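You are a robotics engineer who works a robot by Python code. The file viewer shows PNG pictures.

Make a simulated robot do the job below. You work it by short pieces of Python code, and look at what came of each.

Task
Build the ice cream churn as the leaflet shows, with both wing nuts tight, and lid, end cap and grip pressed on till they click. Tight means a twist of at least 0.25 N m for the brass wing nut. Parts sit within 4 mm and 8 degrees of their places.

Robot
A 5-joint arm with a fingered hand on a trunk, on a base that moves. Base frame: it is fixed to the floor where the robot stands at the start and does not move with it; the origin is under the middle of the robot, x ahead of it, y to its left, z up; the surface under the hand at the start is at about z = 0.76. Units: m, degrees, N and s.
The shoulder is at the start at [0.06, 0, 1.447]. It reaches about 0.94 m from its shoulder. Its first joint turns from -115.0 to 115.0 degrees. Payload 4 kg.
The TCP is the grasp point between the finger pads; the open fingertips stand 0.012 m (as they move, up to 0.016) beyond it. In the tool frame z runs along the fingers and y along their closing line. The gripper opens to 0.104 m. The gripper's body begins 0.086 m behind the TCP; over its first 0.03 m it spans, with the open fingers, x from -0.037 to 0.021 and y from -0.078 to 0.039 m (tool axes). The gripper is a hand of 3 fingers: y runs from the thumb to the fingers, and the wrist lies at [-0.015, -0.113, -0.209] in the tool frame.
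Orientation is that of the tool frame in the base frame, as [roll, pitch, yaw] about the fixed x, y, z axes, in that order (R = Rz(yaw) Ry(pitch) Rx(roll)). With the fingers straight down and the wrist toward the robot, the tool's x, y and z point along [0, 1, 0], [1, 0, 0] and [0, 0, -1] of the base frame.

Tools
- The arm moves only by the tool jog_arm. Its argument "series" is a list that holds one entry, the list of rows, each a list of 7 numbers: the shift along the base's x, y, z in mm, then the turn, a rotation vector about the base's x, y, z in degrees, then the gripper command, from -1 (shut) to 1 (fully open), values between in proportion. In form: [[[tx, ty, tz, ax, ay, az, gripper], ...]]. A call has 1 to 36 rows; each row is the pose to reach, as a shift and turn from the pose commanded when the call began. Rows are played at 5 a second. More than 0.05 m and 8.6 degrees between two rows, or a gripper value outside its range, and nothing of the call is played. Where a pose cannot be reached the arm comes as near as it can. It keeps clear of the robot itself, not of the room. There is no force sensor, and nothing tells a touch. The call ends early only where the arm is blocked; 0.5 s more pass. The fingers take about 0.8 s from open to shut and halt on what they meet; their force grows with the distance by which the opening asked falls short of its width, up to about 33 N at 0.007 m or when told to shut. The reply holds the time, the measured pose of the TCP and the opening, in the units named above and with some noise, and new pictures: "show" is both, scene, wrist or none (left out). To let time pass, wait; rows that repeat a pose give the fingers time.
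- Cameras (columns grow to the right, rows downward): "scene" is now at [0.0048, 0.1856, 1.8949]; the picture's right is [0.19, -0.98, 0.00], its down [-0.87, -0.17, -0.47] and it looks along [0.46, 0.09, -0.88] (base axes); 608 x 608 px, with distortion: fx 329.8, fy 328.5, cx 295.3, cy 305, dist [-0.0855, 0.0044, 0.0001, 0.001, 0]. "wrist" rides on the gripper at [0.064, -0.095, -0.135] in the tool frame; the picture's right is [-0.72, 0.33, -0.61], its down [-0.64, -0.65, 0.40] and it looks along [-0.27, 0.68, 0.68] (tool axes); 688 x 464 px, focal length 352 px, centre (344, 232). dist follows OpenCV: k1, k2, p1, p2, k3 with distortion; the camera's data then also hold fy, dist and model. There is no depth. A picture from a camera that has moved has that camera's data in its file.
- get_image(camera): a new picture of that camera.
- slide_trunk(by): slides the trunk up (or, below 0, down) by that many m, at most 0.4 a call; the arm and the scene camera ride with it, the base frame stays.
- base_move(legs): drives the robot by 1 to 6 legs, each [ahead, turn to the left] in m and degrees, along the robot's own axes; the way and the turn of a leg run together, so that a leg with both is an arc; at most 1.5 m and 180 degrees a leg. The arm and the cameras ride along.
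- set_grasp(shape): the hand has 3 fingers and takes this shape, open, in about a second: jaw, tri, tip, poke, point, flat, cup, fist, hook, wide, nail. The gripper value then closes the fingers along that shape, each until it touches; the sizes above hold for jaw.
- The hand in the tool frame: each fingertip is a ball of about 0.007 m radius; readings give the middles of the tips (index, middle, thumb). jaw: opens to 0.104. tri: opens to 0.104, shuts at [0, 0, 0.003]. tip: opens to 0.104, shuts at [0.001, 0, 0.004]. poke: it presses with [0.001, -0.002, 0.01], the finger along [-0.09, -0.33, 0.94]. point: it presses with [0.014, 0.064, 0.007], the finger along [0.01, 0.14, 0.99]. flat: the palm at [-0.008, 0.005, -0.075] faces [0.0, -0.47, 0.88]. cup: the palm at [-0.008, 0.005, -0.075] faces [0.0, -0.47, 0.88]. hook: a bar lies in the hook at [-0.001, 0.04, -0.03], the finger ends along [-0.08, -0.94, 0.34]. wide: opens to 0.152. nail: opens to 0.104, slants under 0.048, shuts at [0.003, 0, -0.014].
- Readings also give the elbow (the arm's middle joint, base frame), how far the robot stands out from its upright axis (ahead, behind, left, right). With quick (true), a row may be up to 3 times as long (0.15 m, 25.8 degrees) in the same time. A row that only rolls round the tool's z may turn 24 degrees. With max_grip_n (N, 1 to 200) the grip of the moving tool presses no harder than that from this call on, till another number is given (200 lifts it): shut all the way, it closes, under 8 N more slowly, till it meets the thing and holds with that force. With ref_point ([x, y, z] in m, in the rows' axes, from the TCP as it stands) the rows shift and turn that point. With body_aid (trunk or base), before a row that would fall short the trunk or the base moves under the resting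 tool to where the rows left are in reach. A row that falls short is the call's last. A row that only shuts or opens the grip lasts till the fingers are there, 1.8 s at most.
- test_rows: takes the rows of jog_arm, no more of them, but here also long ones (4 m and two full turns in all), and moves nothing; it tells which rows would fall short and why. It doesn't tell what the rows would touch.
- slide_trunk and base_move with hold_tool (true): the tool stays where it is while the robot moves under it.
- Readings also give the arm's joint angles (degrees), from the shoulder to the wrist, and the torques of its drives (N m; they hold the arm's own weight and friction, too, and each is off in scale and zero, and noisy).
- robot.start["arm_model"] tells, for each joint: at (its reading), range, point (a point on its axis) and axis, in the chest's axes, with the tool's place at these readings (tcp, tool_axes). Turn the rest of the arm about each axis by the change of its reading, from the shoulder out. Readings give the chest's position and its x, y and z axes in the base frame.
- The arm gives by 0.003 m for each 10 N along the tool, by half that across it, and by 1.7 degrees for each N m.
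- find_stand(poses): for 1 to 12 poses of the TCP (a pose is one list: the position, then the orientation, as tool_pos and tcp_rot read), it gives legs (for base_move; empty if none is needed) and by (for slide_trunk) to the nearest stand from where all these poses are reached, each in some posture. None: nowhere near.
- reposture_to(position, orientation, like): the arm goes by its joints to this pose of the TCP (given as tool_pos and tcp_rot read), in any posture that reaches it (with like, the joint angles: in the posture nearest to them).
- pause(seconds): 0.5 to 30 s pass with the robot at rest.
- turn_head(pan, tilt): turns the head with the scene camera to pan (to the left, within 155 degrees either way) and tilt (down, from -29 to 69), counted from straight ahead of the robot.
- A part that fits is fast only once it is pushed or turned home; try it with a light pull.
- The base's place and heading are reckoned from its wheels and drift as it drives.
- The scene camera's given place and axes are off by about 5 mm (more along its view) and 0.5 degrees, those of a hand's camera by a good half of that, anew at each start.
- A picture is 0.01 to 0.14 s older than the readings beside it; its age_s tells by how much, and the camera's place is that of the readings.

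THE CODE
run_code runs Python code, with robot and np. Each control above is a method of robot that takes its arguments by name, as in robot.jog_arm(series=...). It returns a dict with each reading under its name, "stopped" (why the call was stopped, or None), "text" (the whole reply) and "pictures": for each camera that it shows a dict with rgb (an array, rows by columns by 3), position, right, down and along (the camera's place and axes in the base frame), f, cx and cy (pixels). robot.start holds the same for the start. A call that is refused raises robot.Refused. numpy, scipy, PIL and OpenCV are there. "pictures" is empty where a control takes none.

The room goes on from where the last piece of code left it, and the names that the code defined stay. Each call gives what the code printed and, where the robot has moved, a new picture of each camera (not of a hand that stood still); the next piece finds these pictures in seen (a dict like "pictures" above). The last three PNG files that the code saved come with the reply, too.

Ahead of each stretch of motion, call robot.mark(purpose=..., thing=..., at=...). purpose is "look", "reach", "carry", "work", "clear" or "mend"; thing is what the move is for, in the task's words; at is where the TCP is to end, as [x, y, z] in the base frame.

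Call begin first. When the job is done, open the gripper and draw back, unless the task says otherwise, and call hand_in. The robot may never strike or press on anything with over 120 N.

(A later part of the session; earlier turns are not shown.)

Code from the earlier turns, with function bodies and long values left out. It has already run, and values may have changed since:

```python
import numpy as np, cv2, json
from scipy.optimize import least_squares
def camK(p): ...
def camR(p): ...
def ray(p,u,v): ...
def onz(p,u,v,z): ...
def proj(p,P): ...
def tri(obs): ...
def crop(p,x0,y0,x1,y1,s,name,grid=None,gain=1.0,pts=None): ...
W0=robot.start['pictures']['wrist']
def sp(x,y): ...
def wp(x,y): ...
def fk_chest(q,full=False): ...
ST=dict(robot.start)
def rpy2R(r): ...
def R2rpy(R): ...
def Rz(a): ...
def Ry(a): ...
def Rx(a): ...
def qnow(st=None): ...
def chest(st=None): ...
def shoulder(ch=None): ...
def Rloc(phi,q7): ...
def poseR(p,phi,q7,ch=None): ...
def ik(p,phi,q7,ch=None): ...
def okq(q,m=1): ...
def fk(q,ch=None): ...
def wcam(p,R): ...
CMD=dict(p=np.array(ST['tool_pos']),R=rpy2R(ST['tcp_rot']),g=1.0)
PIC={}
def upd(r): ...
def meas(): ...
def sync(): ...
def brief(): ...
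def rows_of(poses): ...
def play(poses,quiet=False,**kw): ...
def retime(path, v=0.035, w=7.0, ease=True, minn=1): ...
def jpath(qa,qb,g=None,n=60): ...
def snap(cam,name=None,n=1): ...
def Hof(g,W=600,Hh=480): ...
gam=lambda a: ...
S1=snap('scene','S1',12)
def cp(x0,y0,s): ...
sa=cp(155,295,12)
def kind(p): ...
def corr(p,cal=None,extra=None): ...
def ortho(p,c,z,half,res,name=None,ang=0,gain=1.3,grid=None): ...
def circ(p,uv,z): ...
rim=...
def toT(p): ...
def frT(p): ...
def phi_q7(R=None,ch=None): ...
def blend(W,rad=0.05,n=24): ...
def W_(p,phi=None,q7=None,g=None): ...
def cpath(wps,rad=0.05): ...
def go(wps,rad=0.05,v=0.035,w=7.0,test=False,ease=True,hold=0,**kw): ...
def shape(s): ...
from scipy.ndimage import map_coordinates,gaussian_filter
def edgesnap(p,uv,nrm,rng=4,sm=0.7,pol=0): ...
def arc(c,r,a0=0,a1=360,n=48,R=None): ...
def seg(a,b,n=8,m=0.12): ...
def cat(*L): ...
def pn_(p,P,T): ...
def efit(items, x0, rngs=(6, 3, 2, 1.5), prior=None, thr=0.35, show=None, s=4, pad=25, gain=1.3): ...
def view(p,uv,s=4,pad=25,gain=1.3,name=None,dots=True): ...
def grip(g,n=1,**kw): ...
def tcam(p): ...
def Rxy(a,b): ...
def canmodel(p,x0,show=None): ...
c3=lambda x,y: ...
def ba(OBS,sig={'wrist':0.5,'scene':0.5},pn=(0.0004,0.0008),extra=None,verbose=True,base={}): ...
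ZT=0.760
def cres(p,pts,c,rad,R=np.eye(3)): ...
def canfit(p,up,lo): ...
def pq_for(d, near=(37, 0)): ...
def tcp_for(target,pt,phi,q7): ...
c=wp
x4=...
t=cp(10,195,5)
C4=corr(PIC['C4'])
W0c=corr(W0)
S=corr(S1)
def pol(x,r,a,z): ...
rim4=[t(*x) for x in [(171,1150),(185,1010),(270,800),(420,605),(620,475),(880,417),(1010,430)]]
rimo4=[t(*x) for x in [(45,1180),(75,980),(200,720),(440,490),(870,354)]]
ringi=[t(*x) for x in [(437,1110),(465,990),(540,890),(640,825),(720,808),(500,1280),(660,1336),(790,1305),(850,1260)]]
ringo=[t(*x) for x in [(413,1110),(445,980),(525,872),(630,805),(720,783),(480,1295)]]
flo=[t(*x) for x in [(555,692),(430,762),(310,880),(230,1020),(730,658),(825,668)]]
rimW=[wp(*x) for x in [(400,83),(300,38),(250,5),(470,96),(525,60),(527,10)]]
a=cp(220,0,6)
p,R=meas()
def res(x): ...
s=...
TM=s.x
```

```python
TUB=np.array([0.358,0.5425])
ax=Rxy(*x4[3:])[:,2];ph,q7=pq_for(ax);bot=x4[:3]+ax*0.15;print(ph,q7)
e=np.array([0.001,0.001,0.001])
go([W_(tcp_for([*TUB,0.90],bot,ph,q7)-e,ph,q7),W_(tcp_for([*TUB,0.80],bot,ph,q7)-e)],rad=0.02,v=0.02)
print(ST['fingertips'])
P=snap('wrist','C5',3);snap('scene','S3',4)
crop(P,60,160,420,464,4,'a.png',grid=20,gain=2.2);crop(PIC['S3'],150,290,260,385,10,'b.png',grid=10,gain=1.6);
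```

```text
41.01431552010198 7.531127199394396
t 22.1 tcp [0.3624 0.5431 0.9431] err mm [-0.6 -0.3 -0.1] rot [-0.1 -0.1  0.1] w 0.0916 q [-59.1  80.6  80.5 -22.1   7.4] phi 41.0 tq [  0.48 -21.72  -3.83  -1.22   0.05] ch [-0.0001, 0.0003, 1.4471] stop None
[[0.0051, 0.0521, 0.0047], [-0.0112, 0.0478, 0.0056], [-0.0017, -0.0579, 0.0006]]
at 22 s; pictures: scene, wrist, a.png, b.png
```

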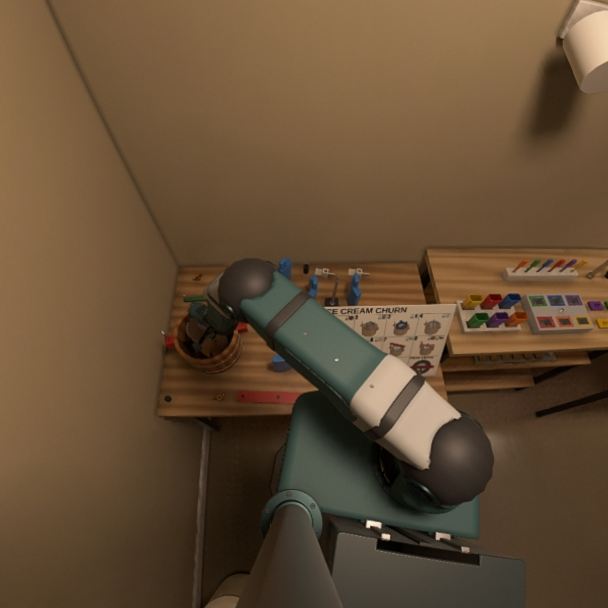

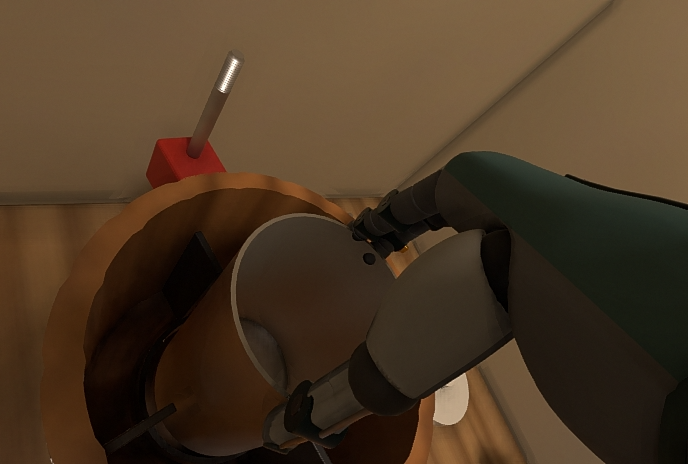

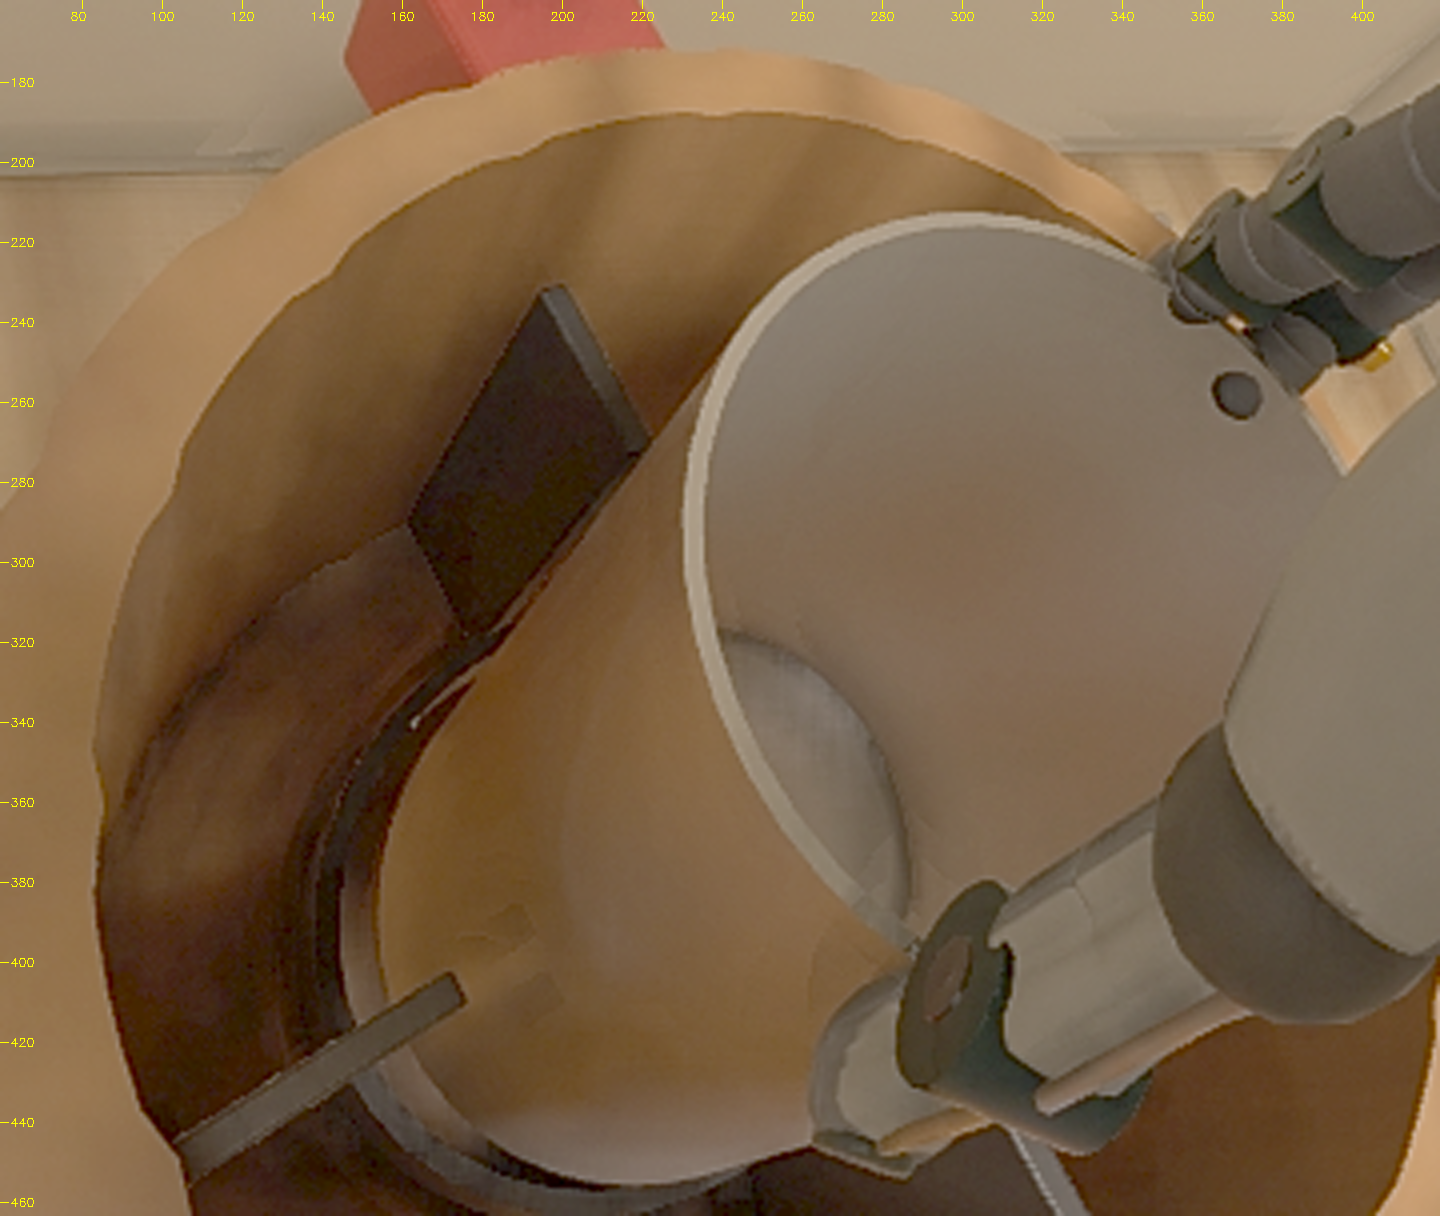

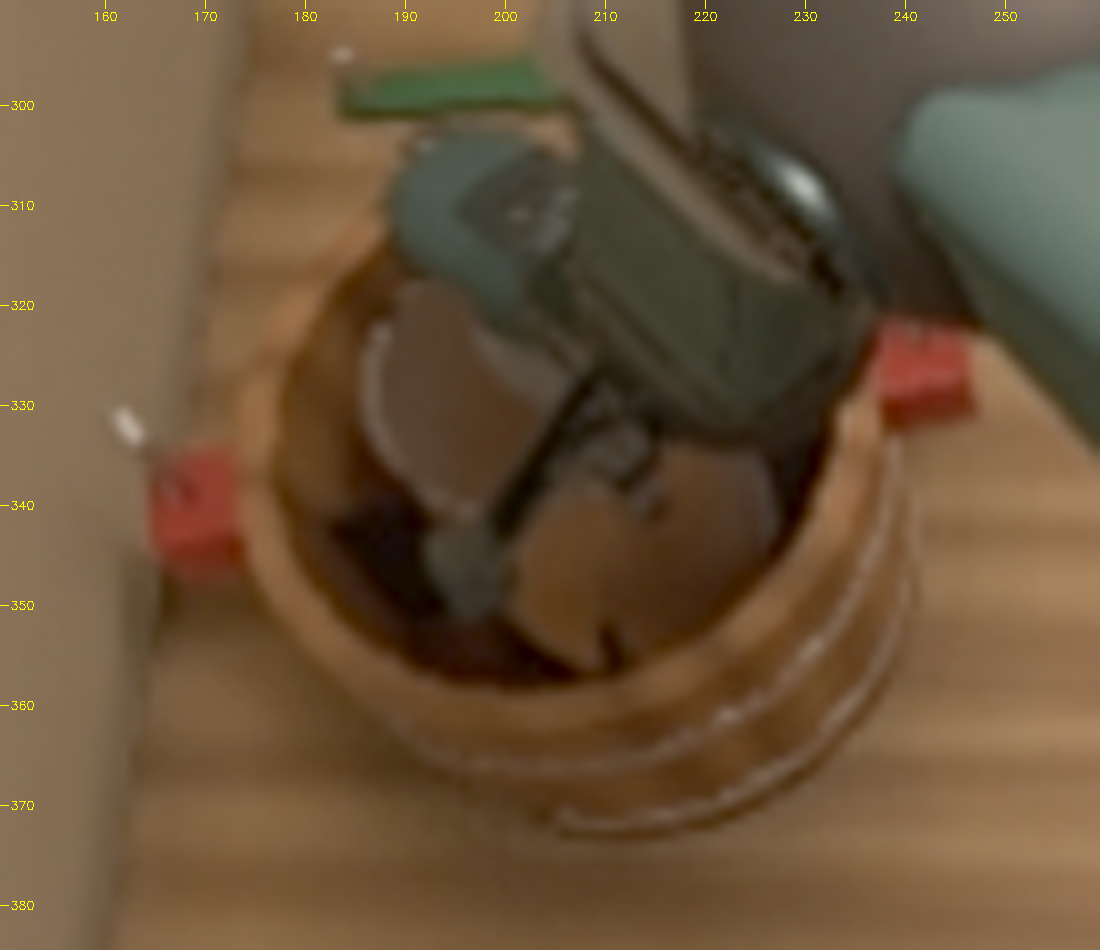

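```python
u=cp(60,160,4);C5=corr(PIC['C5'])
x5=canfit(tcam(PIC['C5']),[u(*x) for x in[(704,520),(735,370),(830,265),(970,226),(1120,258),(740,700),(850,890),(1338,470)]],[u(*x) for x in[(379,910),(400,785),(395,1020),(480,1132),(630,1184)]])
p,R=meas();B=p+R@(x5[:3]+Rxy(*x5[3:])@[0,0,0.15]);print('can bottom',B,'rim',p+R@x5[:3])
ringi5=[u(*x) for x in [(340,930),(355,820),(412,715),(390,1085),(470,1160),(600,1188),(700,1180)]]
rim5=[u(*x) for x in [(96,900),(112,620),(240,360),(450,180),(760,111),(980,165),(140,1100),(1438,960),(1380,1205)]]
for z in(0.78,0.785,0.79):print(z,circ(C5,ringi5,z))
for z in(0.908,0.91,0.912):print(z,circ(C5,rim5,z))
for a4,a5 in [((719,699),(640,447)),((662,550),(552,287)),((484,1187),(459,985)),((741,108),None)]:
    q=u(*a5) if a5 else (235.5,57)
    X,e=tri([(C4,*t(*a4)),(C5,*q)]);print(X,X[:2]-TUB,np.linalg.norm(X[:2]-TUB),e)
crop(PIC['C5'],135,35,265,200,7,'a.png',grid=10,gain=1.5);
```

```text
[ 0.0043 -0.0041 -0.0048  0.0685 -0.1006] [ 3.9245 -5.7654] [-0.4  0.7  0.3 -0.2  0.5 -1.3  1.2 -0.6 -0.9  0.6 -0.1 -0.1  0.6] bottom [-0.0107 -0.0143  0.1441]
can bottom [0.3584 0.5402 0.798 ] rim [0.3566 0.5419 0.9479]
0.78 (array([0.3644, 0.5434, 0.0556]), array([ 0. ,  0. , -0.1,  0.2,  0.2, -1. ,  0.6]))
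0.785 (array([0.3626, 0.5425, 0.0547]), array([ 0. ,  0. , -0.1,  0.2,  0.2, -0.9,  0.6]))
0.79 (array([0.3608, 0.5417, 0.0537]), array([ 0. ,  0. , -0.1,  0.2,  0.2, -0.9,  0.6]))
0.908 (array([0.3595, 0.5413, 0.0945]), array([-0. ,  0.2, -0.3, -0.2,  0.2, -0. ,  0.1, -0.1,  0. ]))
0.91 (array([0.3583, 0.5408, 0.0933]), array([-0. ,  0.2, -0.2, -0.2,  0.2, -0. ,  0.1, -0.1,  0. ]))
0.912 (array([0.3571, 0.5402, 0.0922]), array([-0. ,  0.2, -0.2, -0.2,  0.2, -0. ,  0.1, -0.1,  0. ]))
[0.334  0.5928 0.8699] [-0.024   0.0503] 0.055708155258950856 [array([0.6, 0.5]), array([-0.9, -0.7])]
[0.322  0.6215 0.869 ] [-0.036  0.079] 0.08678780582124564 [array([0.2, 0.1]), array([-0.3, -0.2])]
[0.3056 0.517  0.8734] [-0.0524 -0.0255] 0.05824620271241286 [array([0.4, 0.7]), array([-0.7, -1.1])]
[0.3086 0.6527 0.9795] [-0.0494  0.1102] 0.1207879921631391 [array([0.7, 0.3]), array([-1.1, -0.7])]
at 22 s; pictures: a.png
```

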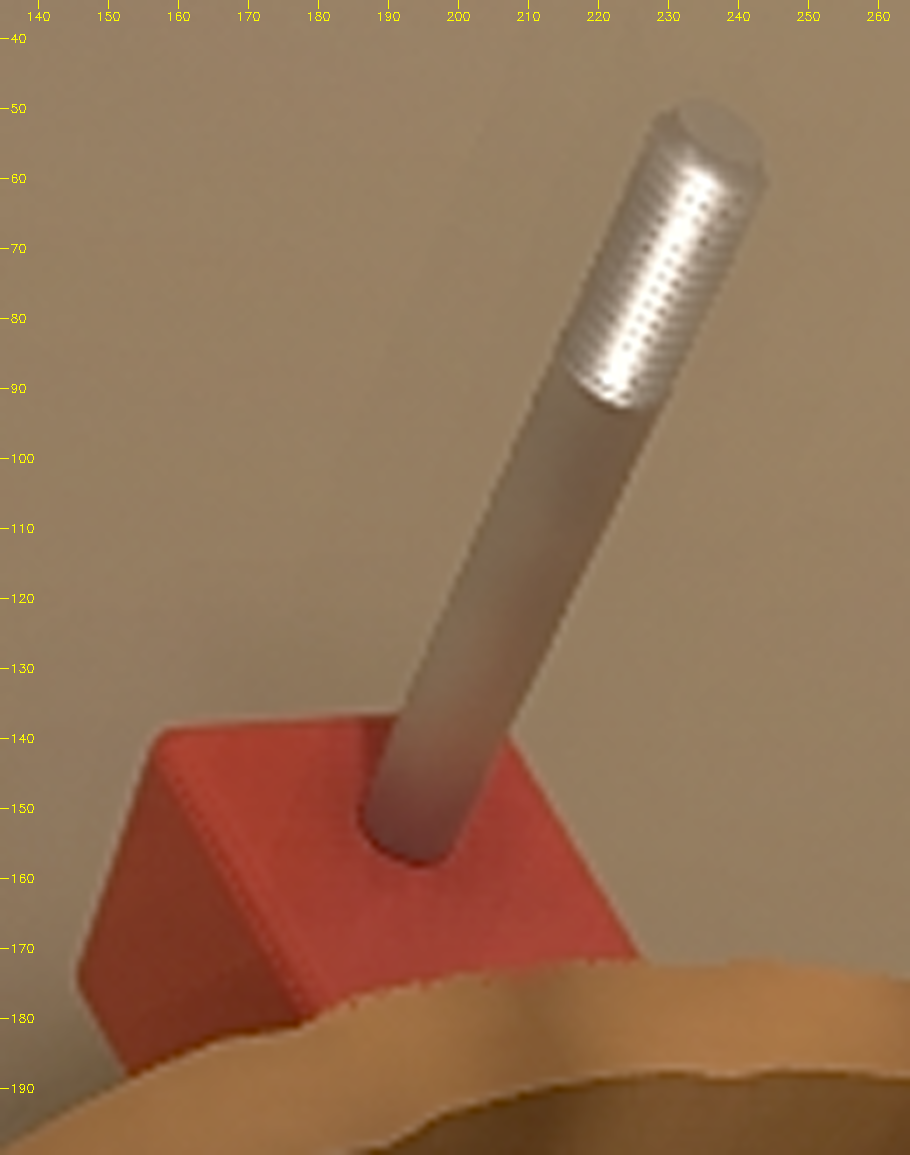

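```python
go([CMD['p']+[0,0.0005,-0.027]],v=0.008)
print(ST['fingertips'])
P=snap('wrist','C6',2)
crop(P,60,130,420,464,4,'a.png',grid=20,gain=2.2);
```

```text
t 23.5 tcp [0.3638 0.5437 0.92  ] err mm [ 0.8 -0.2  3.8] rot [-0.1 -0.1  0. ] w 0.0911 q [-59.1  84.8  76.1 -21.9   7.5] phi 41.0 tq [ -0.48 -19.03  -2.61  -0.69   0.04] ch [-0.0005, -0.0007, 1.4472] stop None
[[0.0051, 0.0521, 0.0047], [-0.0112, 0.0478, 0.0056], [-0.0007, -0.0573, 0.0018]]
at 24 s; pictures: scene, wrist, a.png
```

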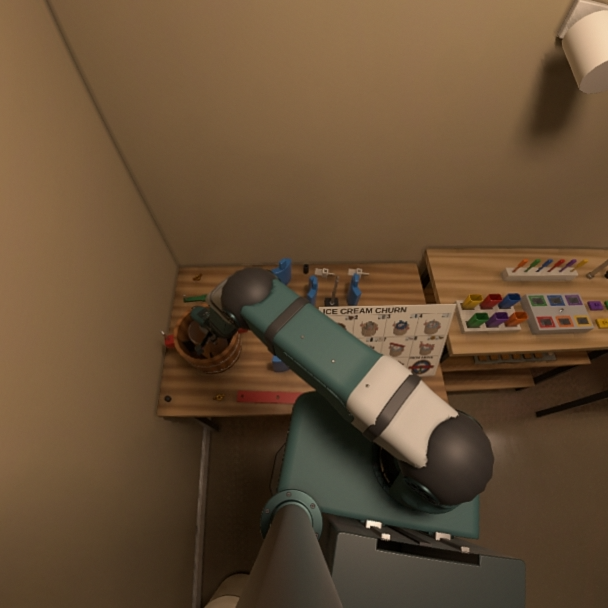

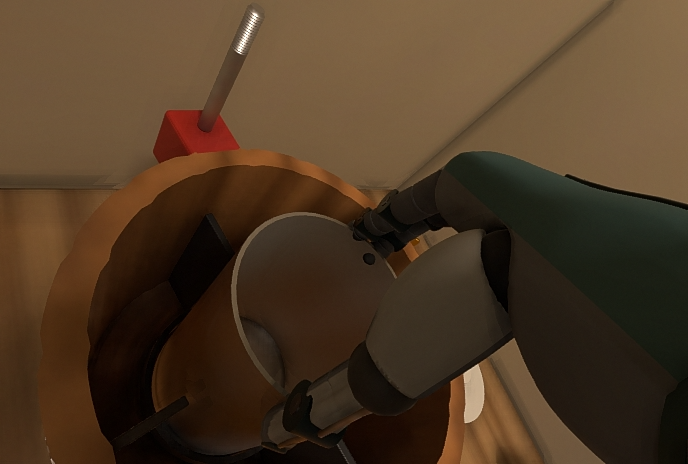

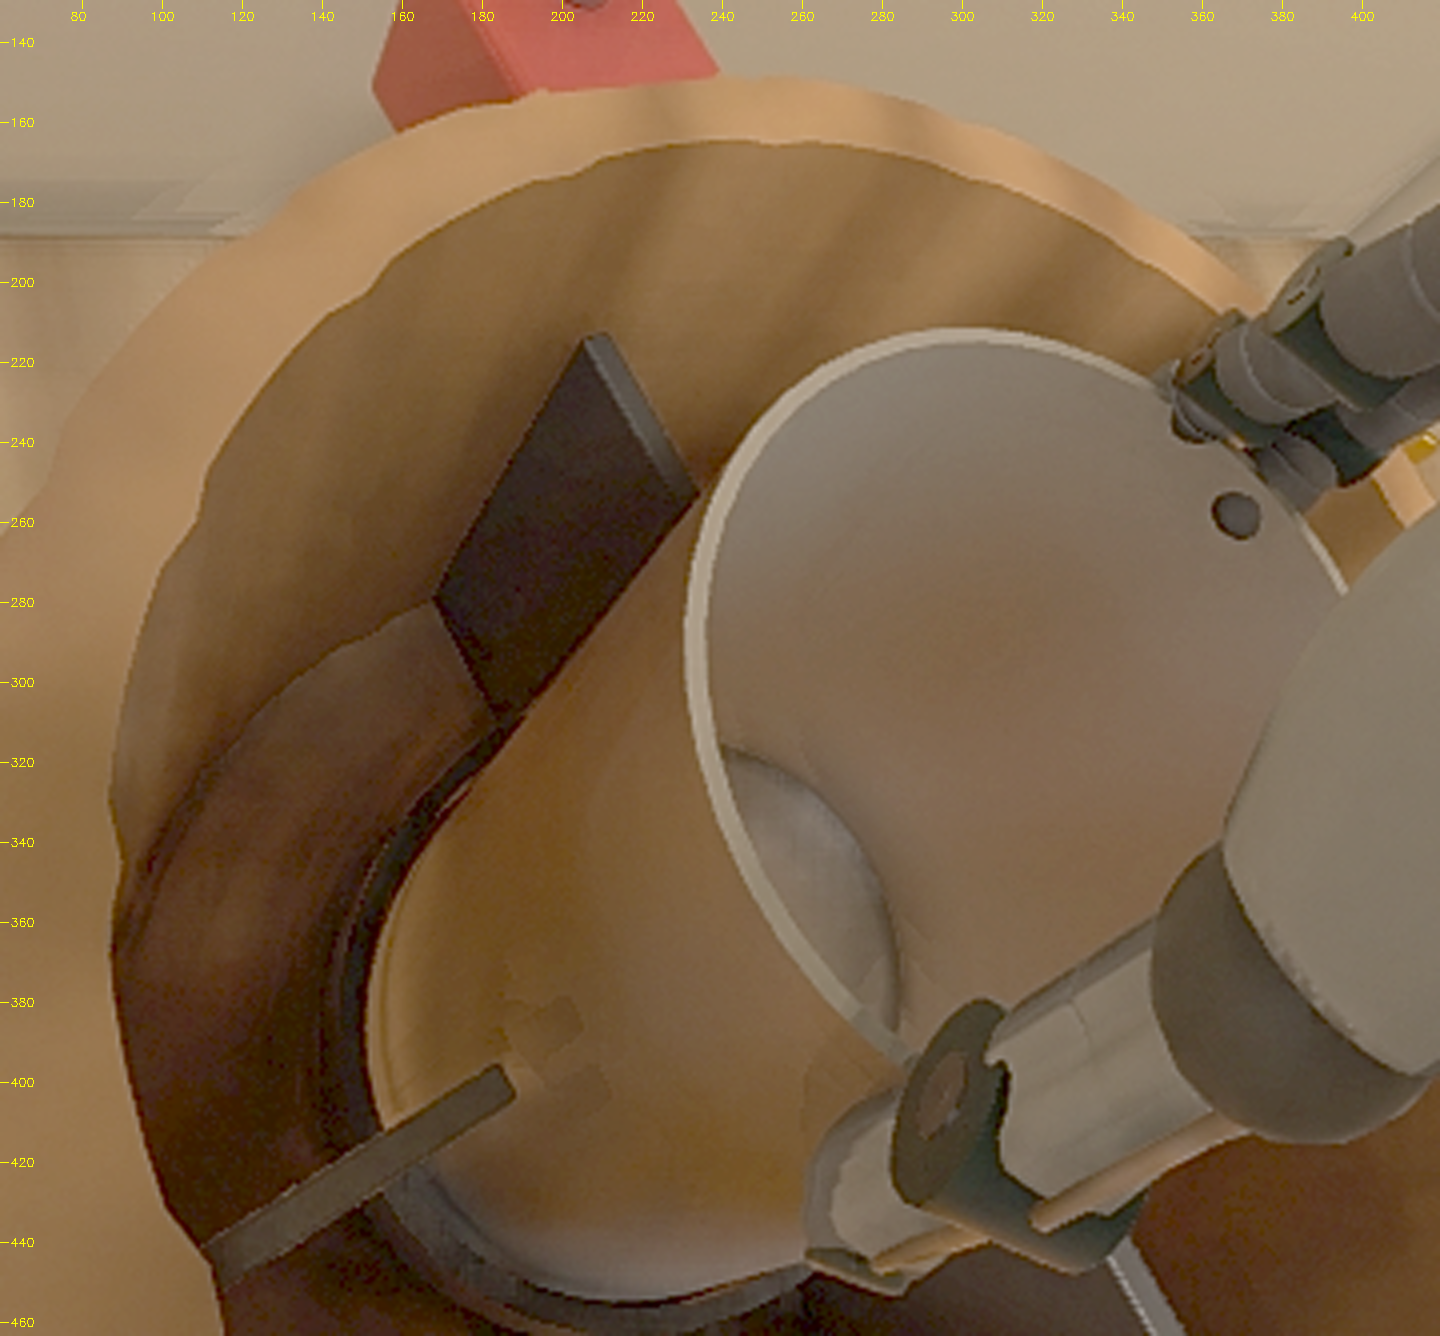

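```python
def gw(w):   # gripper value for an opening
    return 2*w/(0.152 if ST['shape']=='wide' else 0.104)-1
robot.mark(purpose='clear',thing='can',at=[0.364,0.544,1.0])
grip(gw(0.122),quiet=True)
robot.mark(purpose='reach',thing='ice pack',at=[0.647,0.079,0.90])
ph,q7=pq_for([0,0,1]);print(ph,q7)
go([np.array([0.364,0.544,1.06]),W_([0.56,0.34,1.07],37,0,gw(0.08)),W_([0.647,0.079,1.07],g=gw(0.055)),W_([0.647,0.079,0.955])],rad=[0.06,0.15,0.045])
print(ST['fingertips'])
P=snap('wrist','D1',2);snap('scene','S4',6)
crop(P,0,60,460,464,3,'a.png',grid=20,gain=1.5);crop(PIC['S4'],150,290,260,385,10,'b.png',grid=10,gain=1.6);
```

```text
36.997306532111054 -0.014036441314453443
t 30.2 tcp [0.6486 0.0802 0.9567] err mm [1.6 1.2 1.7] rot [-0.   0.1 -0. ] w 0.0557 q [ -6.2  76.1  86.4 -19.4   0. ] phi 36.9 tq [ -0.03 -20.3   -2.21  -0.8   -0.01] ch [-0.0004, -0.0002, 1.4471] stop None
[[0.0056, 0.0353, 0.0032], [-0.0111, 0.0352, 0.0042], [-0.0001, -0.0362, 0.0022]]
at 30 s; pictures: scene, wrist, a.png, b.png
```

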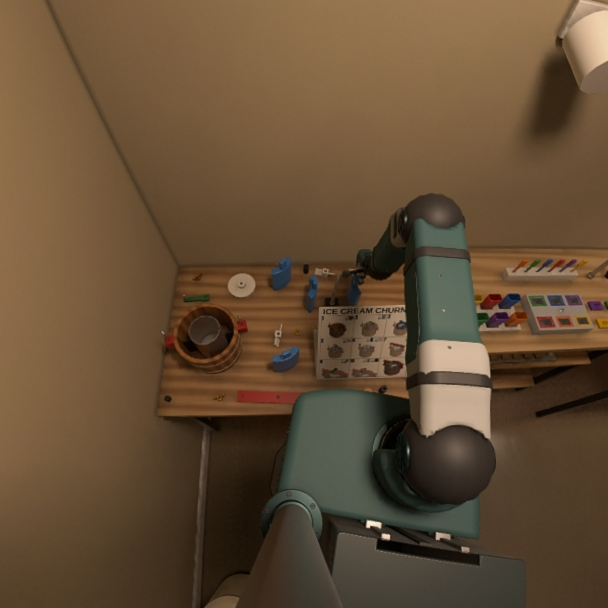

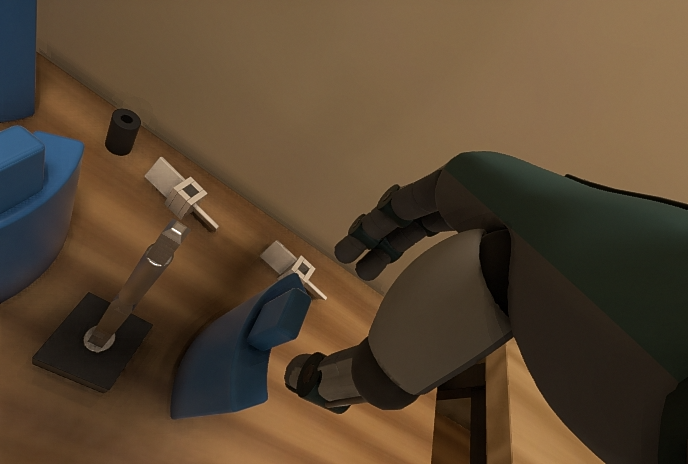

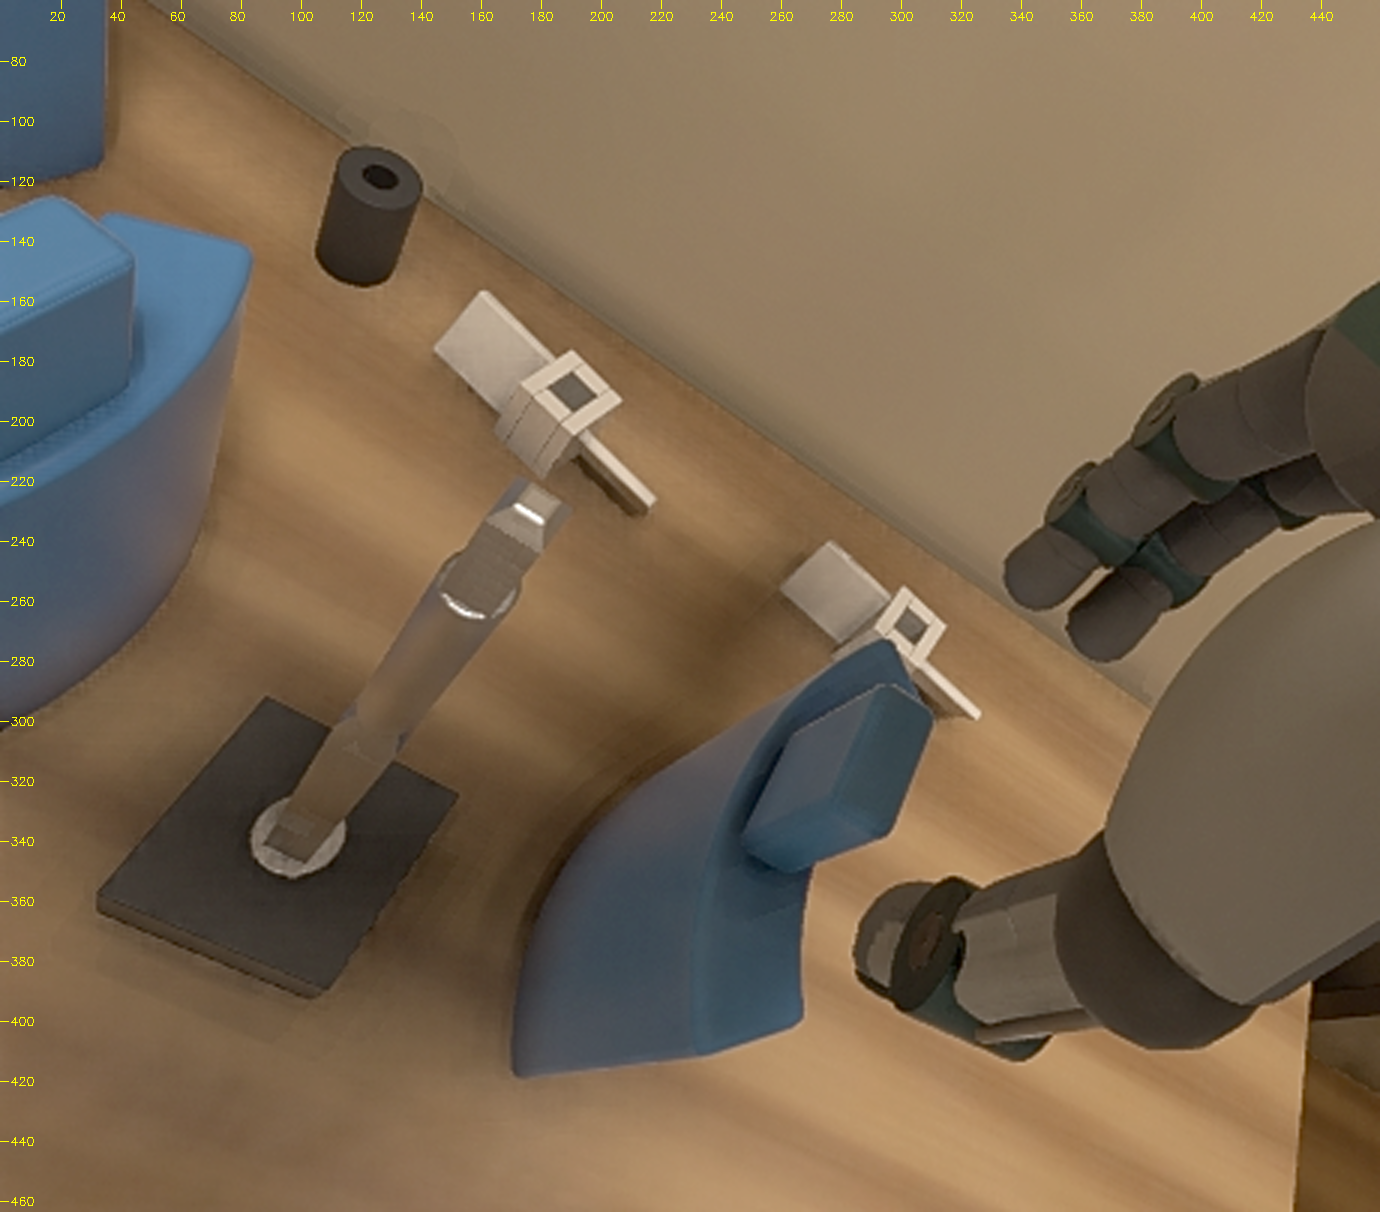

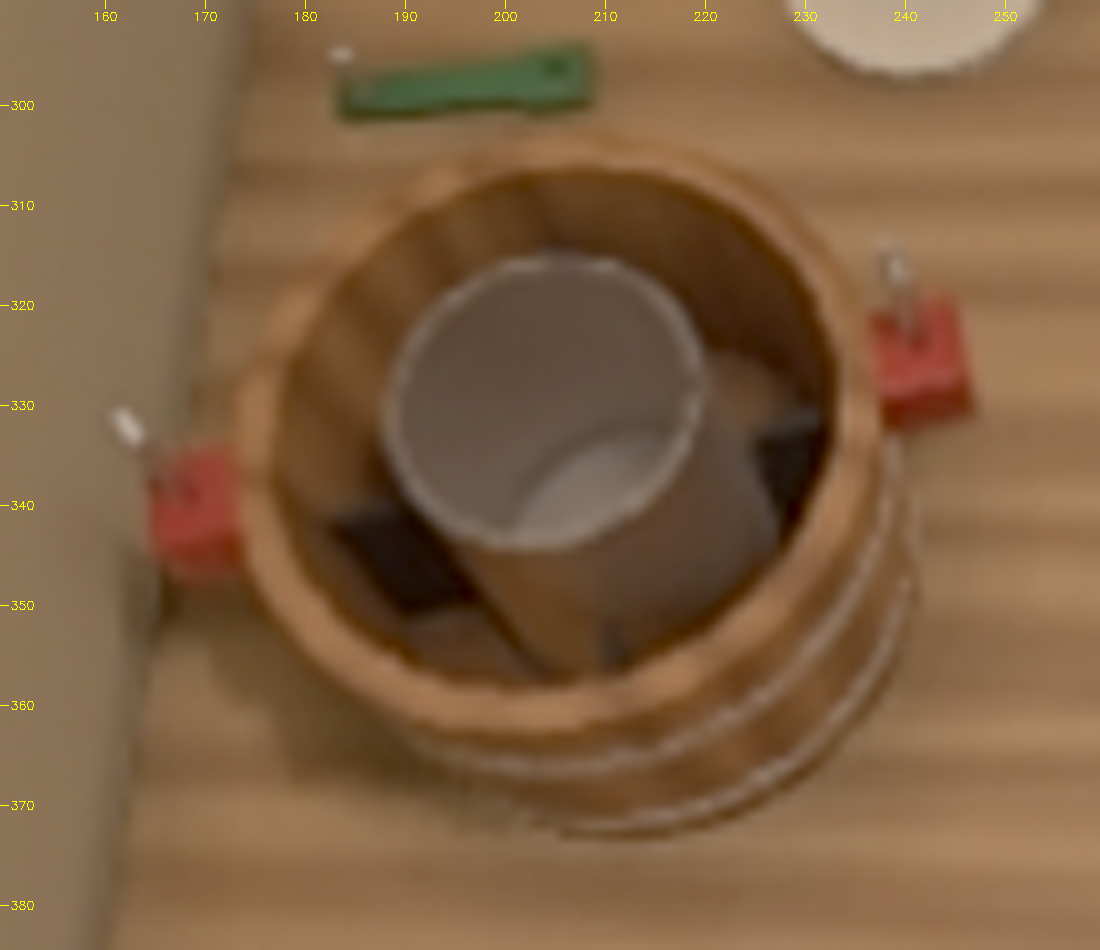

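```python
def rays(p,uv):
    K,d=camK(p);xy=cv2.undistortPointsIter(np.array(uv,float).reshape(-1,1,2),K,d,None,None,(3,30,1e-9))[:,0]
    r=np.c_[xy,np.ones(len(xy))]@camR(p);return np.array(p['position'],float),r/np.linalg.norm(r,axis=1)[:,None]
def contour(score,thr):
    s=score-thr;P=[]
    y,x=np.nonzero(s[:,:-1]*s[:,1:]<0);P.append(np.c_[x+s[y,x]/(s[y,x]-s[y,x+1]),y])
    y,x=np.nonzero(s[:-1]*s[1:]<0);P.append(np.c_[x,y+s[y,x]/(s[y,x]-s[y+1,x])]);return np.vstack(P)
def bluescore(p):
    im=gaussian_filter(p['rgb'].astype(float),(0.6,0.6,0));return (im[...,2]+4)/(im[...,0]+4)
def refine(p,uv,score,rng=1.5):
    gy,gx=np.gradient(gaussian_filter(score,1.0));n=np.c_[map_coordinates(gx,uv[:,::-1].T,order=1),map_coordinates(gy,uv[:,::-1].T,order=1)];n/=np.linalg.norm(n,axis=1)[:,None]+1e-9
    return edgesnap(p,uv,n,rng)[0]
def rbox(q,r): q=q+r;return np.linalg.norm(np.maximum(q,0),axis=-1)+np.minimum(q.max(-1),0)-r
PK=np.array([0.062,0.083,35.5,0.120,0.0725,0.007,0.013,0.150])
def sd_pack(X,k=None):
    # frame: origin under the tab's middle, x outward
    Ri,Ro,al,H,rt,tt,tw,Ht=PK if k is None else k
    x=X[...,0]+rt;y=X[...,1];z=X[...,2];r=np.hypot(x,y);an=np.arctan2(np.abs(y),x)
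    b=rbox(np.stack([np.abs(r-(Ri+Ro)/2)-(Ro-Ri)/2,r*np.sin(np.clip(an-np.radians(al),-1.5,1.5)),np.abs(z-H/2)-H/2],-1),0.002)
    t=rbox(np.stack([np.abs(X[...,0])-tt,np.abs(y)-tw,np.abs(z-(Ht+H-.01)/2)-(Ht-H+.01)/2],-1),0.002)
    return np.minimum(b,t)
def silres(o,d,sd,pos,R,cen,rad,n=40):
    o=(o-pos)@R;d=d@R;t0=d@(cen-o);T=t0[:,None]+np.linspace(-rad,rad,n);k=np.arange(len(d));h=2*rad/(n-1)
    for it in range(3):
        V=sd(o+T[...,None]*d[:,None]);i=V.argmin(1);tb=T[k,i];T=tb[:,None]+np.linspace(-h,h,9);h/=4
    return V[k,i]/tb*350
def poseX(x): return np.array(x[:3]),(Rxy(x[4],x[5]) if len(x)>4 else np.eye(3))@Rz(x[3])
def bluepts(p,poly=None,thr=0.8,step=2):
    sc=bluescore(p);uv=contour(sc,thr)
    if poly is not None: uv=uv[[cv2.pointPolygonTest(np.array(poly,np.float32),(float(a),float(b)),False)>0 for a,b in uv]]
    uv=uv[::step];return refine(p,uv,sc)
D1=corr(PIC['D1']);L1c=corr(PIC['L1']);W0c=corr(W0);S=corr(PIC['S1'])
PKS={'A':[0.337,0.270,ZT,216.3],'B':[0.676,0.354,ZT,236],'C':[0.612,0.226,ZT,273],'D':[0.647,0.079,ZT,101]}
SIL=[('D',D1,bluepts(D1,[(160,430),(160,330),(290,265),(315,295),(305,335),(280,350),(275,420)])),('C',D1,bluepts(D1,[(2,123),(90,123),(90,240),(2,310)])),
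('A',W0c,bluepts(W0c,[(165,235),(205,175),(255,180),(266,184),(270,195),(286,208),(294,235),(294,255),(240,292),(190,275)])),('B',W0c,bluepts(W0c,[(335,170),(390,118),(440,118),(438,150),(380,192),(350,190)])),
('A',L1c,bluepts(L1c,[(2,160),(25,160),(85,165),(85,255),(2,255)])),('B',L1c,bluepts(L1c,[(160,75),(190,2),(275,2),(275,35),(235,95),(190,92)]))]
for k,poly in {'A':[(268,342),(302,342),(302,374),(268,374)],'B':[(268,255),(294,255),(294,293),(268,293)],'C':[(303,274),(319,274),(317,314),(303,314)],'D':[(344,278),(363,278),(363,303),(344,303)]}.items(): SIL.append((k,S,bluepts(S,poly,0.75,1)))
RAYS=[(k,*rays(p,uv)) for k,p,uv in SIL]
def res(x):
    P=dict(zip('ABCD',x[:12].reshape(4,3)))
    return np.concatenate([silres(o,d,lambda X:sd_pack(X,x[12:]),np.array([P[k][0],P[k][1],ZT]),Rz(P[k][2]),np.array([0,0,0.075]),0.095) for k,o,d in RAYS])
x0=np.r_[np.array([[v[0],v[1],v[3]] for v in PKS.values()]).ravel(),PK]
sc_=np.r_[[1e-3,1e-3,1]*4,1e-3,1e-3,1,[1e-3]*5]
s=least_squares(res,x0,loss='soft_l1',x_scale=sc_,diff_step=None,max_nfev=30);s=least_squares(res,s.x,loss='cauchy',f_scale=0.7,x_scale=sc_,max_nfev=30)
print(s.x[:12].reshape(4,3),s.x[12:],np.median(np.abs(s.fun)))
i=0
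for k,o,d in RAYS: print(k,len(d),np.round(np.percentile(s.fun[i:i+len(d)],[10,50,90]),2));i+=len(d)
PK=s.x[12:].copy();PKS={k:[v[0],v[1],ZT,v[2]] for k,v in zip('ABCD',s.x[:12].reshape(4,3))}
def pack_pts(x):
    pos,R=poseX(x);Ri,Ro,al,H,rt,tt,tw,Ht=PK;L=[arc([-rt,0,z],r,-al,al,14)[0] for z in(0,H) for r in(Ri,Ro)]
    L+=[np.array([[i*tt,j*tw,z] for i in(-1,1) for j in(-1,1) for z in(H,Ht)])];return np.vstack(L)@R.T+pos
view(D1,proj(D1,pack_pts(PKS['D'])),6,name='a.png',gain=1.6);
```

```text
[[  0.3373   0.2695 218.594 ]
 [  0.6721   0.3533 235.658 ]
 [  0.6093   0.2253 275.2785]
 [  0.6482   0.0835 100.86  ]] [ 0.0568  0.0784 39.1594  0.125   0.0663  0.006   0.0141  0.1654] 0.28611573832996606
D 289 [-0.51  0.07  0.55]
C 175 [-2.33 -0.05  1.1 ]
A 233 [-0.38 -0.07  0.18]
B 176 [-0.1   0.26  0.63]
A 86 [-0.06  0.3   0.57]
B 160 [-0.37 -0.14  0.37]
A 104 [-0.72 -0.29  0.51]
B 110 [-0.47  0.14  0.41]
C 96 [-0.82 -0.23  0.66]
D 64 [-0.63 -0.17  0.44]
at 30 s; pictures: a.png
```

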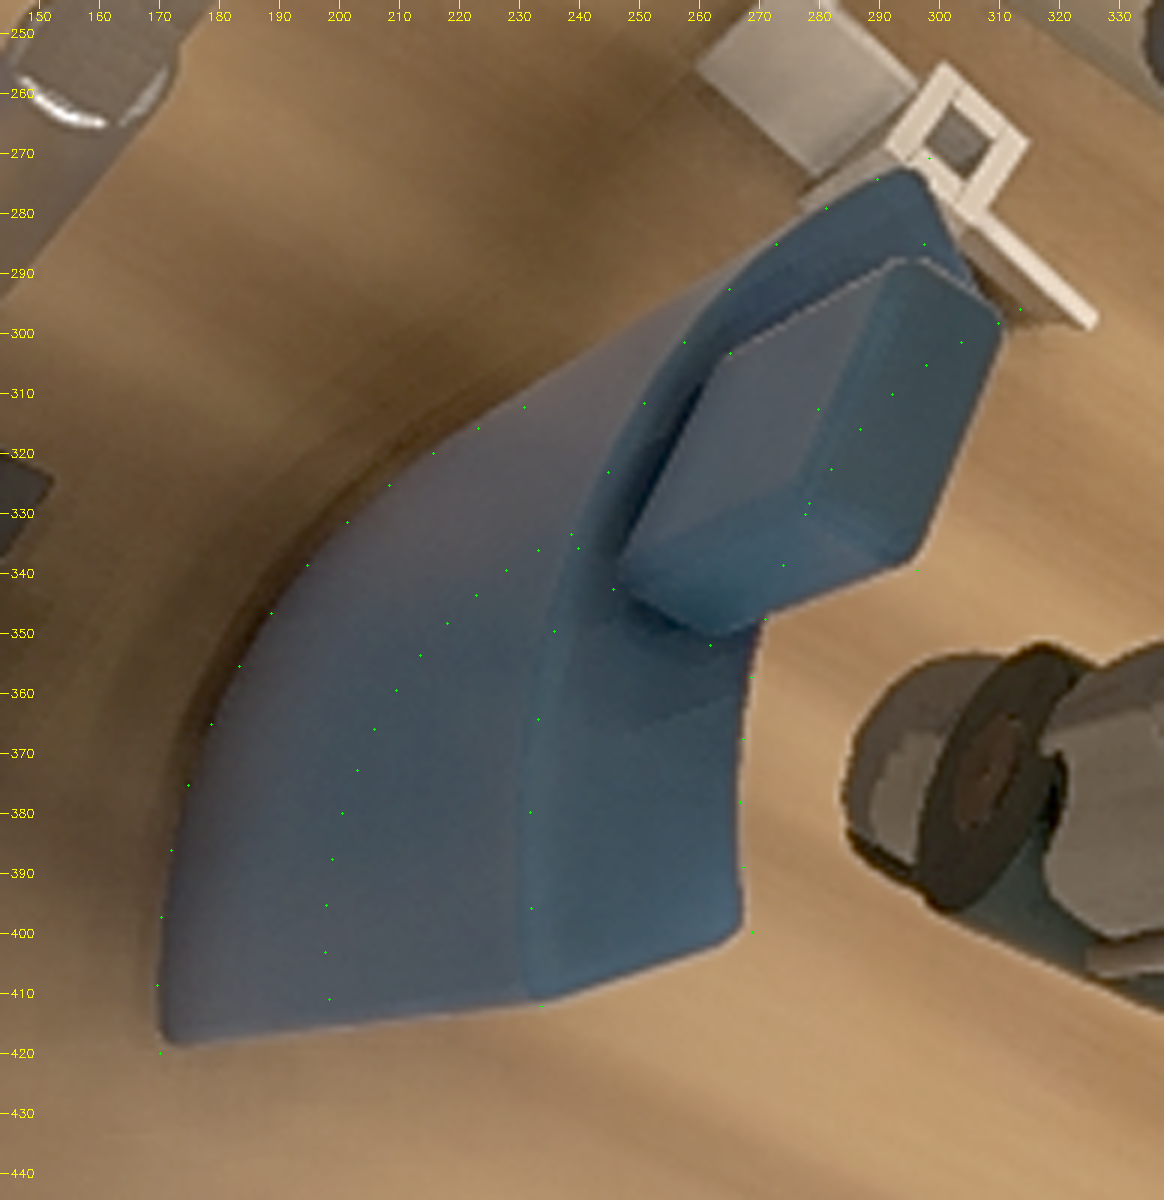

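```python
def pq_close(p,ydir,near=(37,0),ch=None,tilt=0):
    # pitch and roll for a level closing line that points along ydir (degrees, base frame)
    y=np.array([np.cos(np.radians(ydir))*np.cos(np.radians(tilt)),np.sin(np.radians(ydir))*np.cos(np.radians(tilt)),-np.sin(np.radians(tilt))])
    return least_squares(lambda x:poseR(p,x[0],x[1],ch)[0][:,1]-y,near).x
def err(): return meas()[0]-CMD['p']
tg=np.array([*PKS['D'][:2],0.925-0.016])
ph,q7=pq_close(tg,10.5);print(ph,q7)
pt=np.array([-0.0015,0,0.003]);p1=tcp_for(tg,pt,ph,q7);print(p1)
go([W_(p1+[0,0,0.025],ph,q7,gw(0.05)),W_(p1)],rad=0.012,v=0.018)
P=snap('wrist','D2',1)
print(meas()[0]+meas()[1]@pt-tg)
crop(P,150,180,450,464,4,'a.png',grid=20,gain=1.6,pts=proj(corr(P),pack_pts(PKS['D'])));
```

```text
37.08189396403868 -4.4987125250708315
[0.6479 0.0851 0.9119]
t 31.5 tcp [0.6482 0.0863 0.9123] err mm [0.3 1.2 0.4] rot [ 0.1  0.1 -0.2] w 0.0498 q [ -7.   83.2  79.6 -19.9  -4.3] phi 37.1 tq [  0.3  -19.61  -2.88  -0.77   0.02] ch [-0.0002, -0.0003, 1.4471] stop None
[0.0002 0.0012 0.0004]
at 31 s; pictures: scene, wrist, a.png
```

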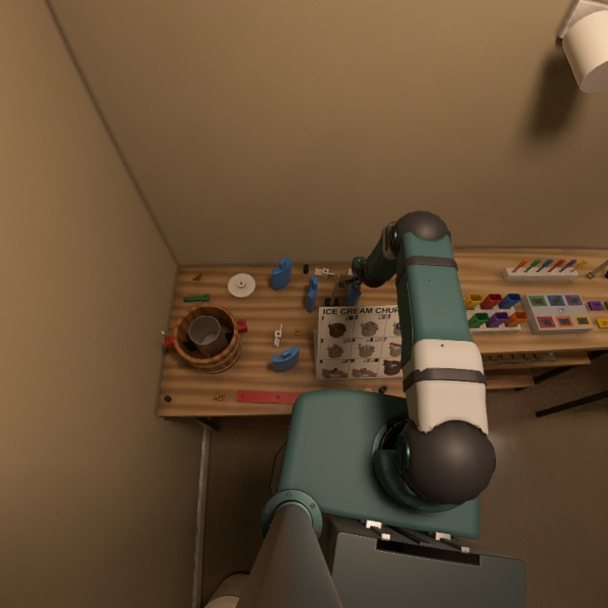

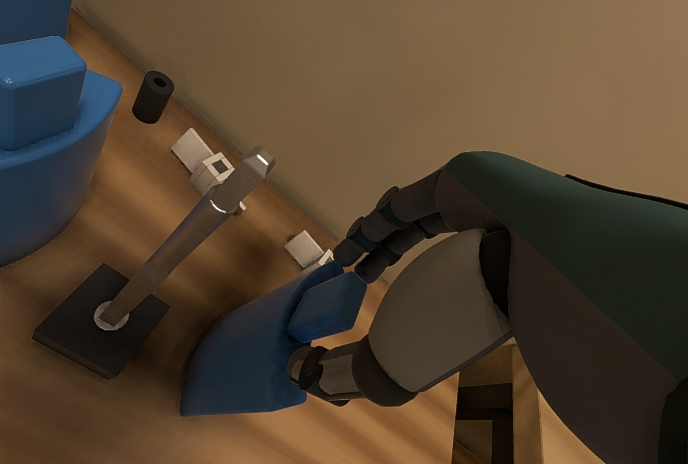

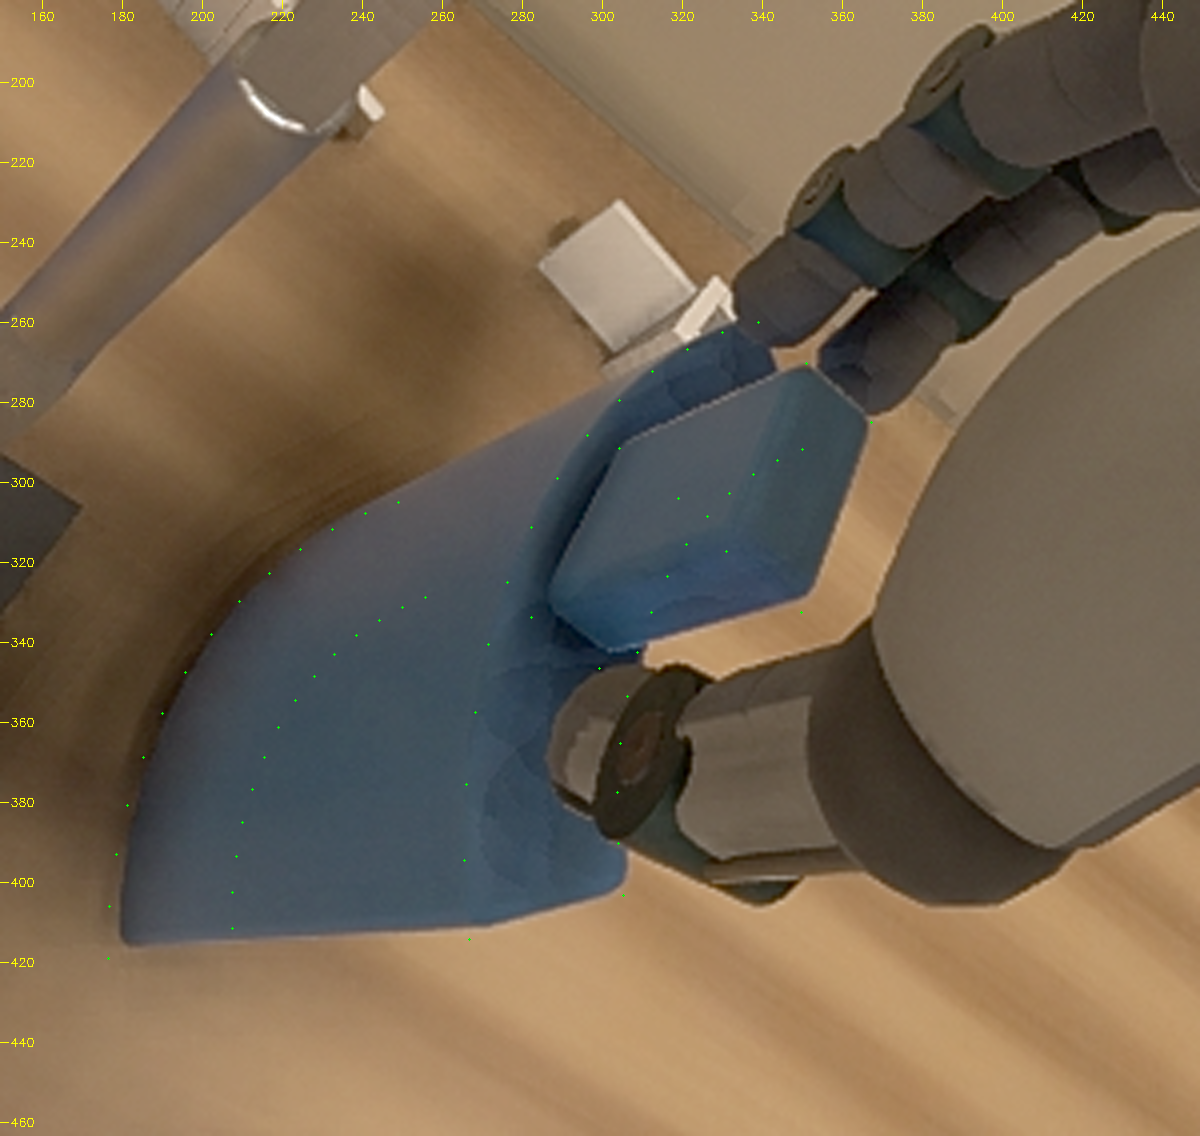

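```python
def packfit(p,x0,free=(0,1,3),excl=(),gate=5,thr=0.8,name=None,prior=None,zmin=None):
    x0=np.array(list(x0)+[0,0][:6-len(x0)],float);free=list(free)
    uv=bluepts(p,None,thr,2);uv=uv[(uv[:,0]>3)&(uv[:,1]>3)&(uv[:,0]<p['rgb'].shape[1]-4)&(uv[:,1]<p['rgb'].shape[0]-4)]
    for poly in excl: uv=uv[[cv2.pointPolygonTest(np.array(poly,np.float32),(float(a),float(b)),False)<0 for a,b in uv]]
    bb=proj(p,pack_pts(x0));uv=uv[np.all((uv>bb.min(0)-20)&(uv<bb.max(0)+20),1)]
    def full(y): x=x0.copy();x[free]=y;return x
    def f(y,o,d): return silres(o,d,sd_pack,*poseX(full(y)),np.array([0,0,0.08]),0.10)
    y=x0[free]
    for g in (gate,gate/2,1.5):
        o,d=rays(p,uv);k=np.abs(f(y,o,d))<g
        s=least_squares(lambda y:np.r_[f(y,o,d[k]),prior(full(y)) if prior else []],y,loss='cauchy',f_scale=0.7,x_scale=np.array([1e-3,1e-3,1e-3,1,0.01,0.01])[free],max_nfev=25);y=s.x
    x=full(y);print('pack',x[:4],'tilt',np.degrees(x[4:]),'n',k.sum(),'med %.2f'%np.median(np.abs(s.fun)),'sd',np.sqrt(np.diag(np.linalg.pinv(s.jac.T@s.jac))))
    if name: view(p,np.vstack([uv[k]]),4,name=name,gain=1.6)
    return x
P=corr(PIC['D2'])
x=packfit(P,PKS['D'],excl=[[(280,350),(330,338),(460,300),(460,460),(320,400),(280,380)],[(328,255),(328,150),(460,150),(460,300),(370,285),(352,268)]],name='a.png')
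p,R=meas();print('tab in tool',R.T@(np.array([x[0],x[1],0.909])-p))
```

```text
pack [  0.6499   0.0833   0.76   101.4617] tilt [0. 0.] n 301 med 0.36 sd [0.0001 0.0001 0.1601]
tab in tool [-0.0031  0.0011  0.0034]
at 31 s; pictures: a.png
```

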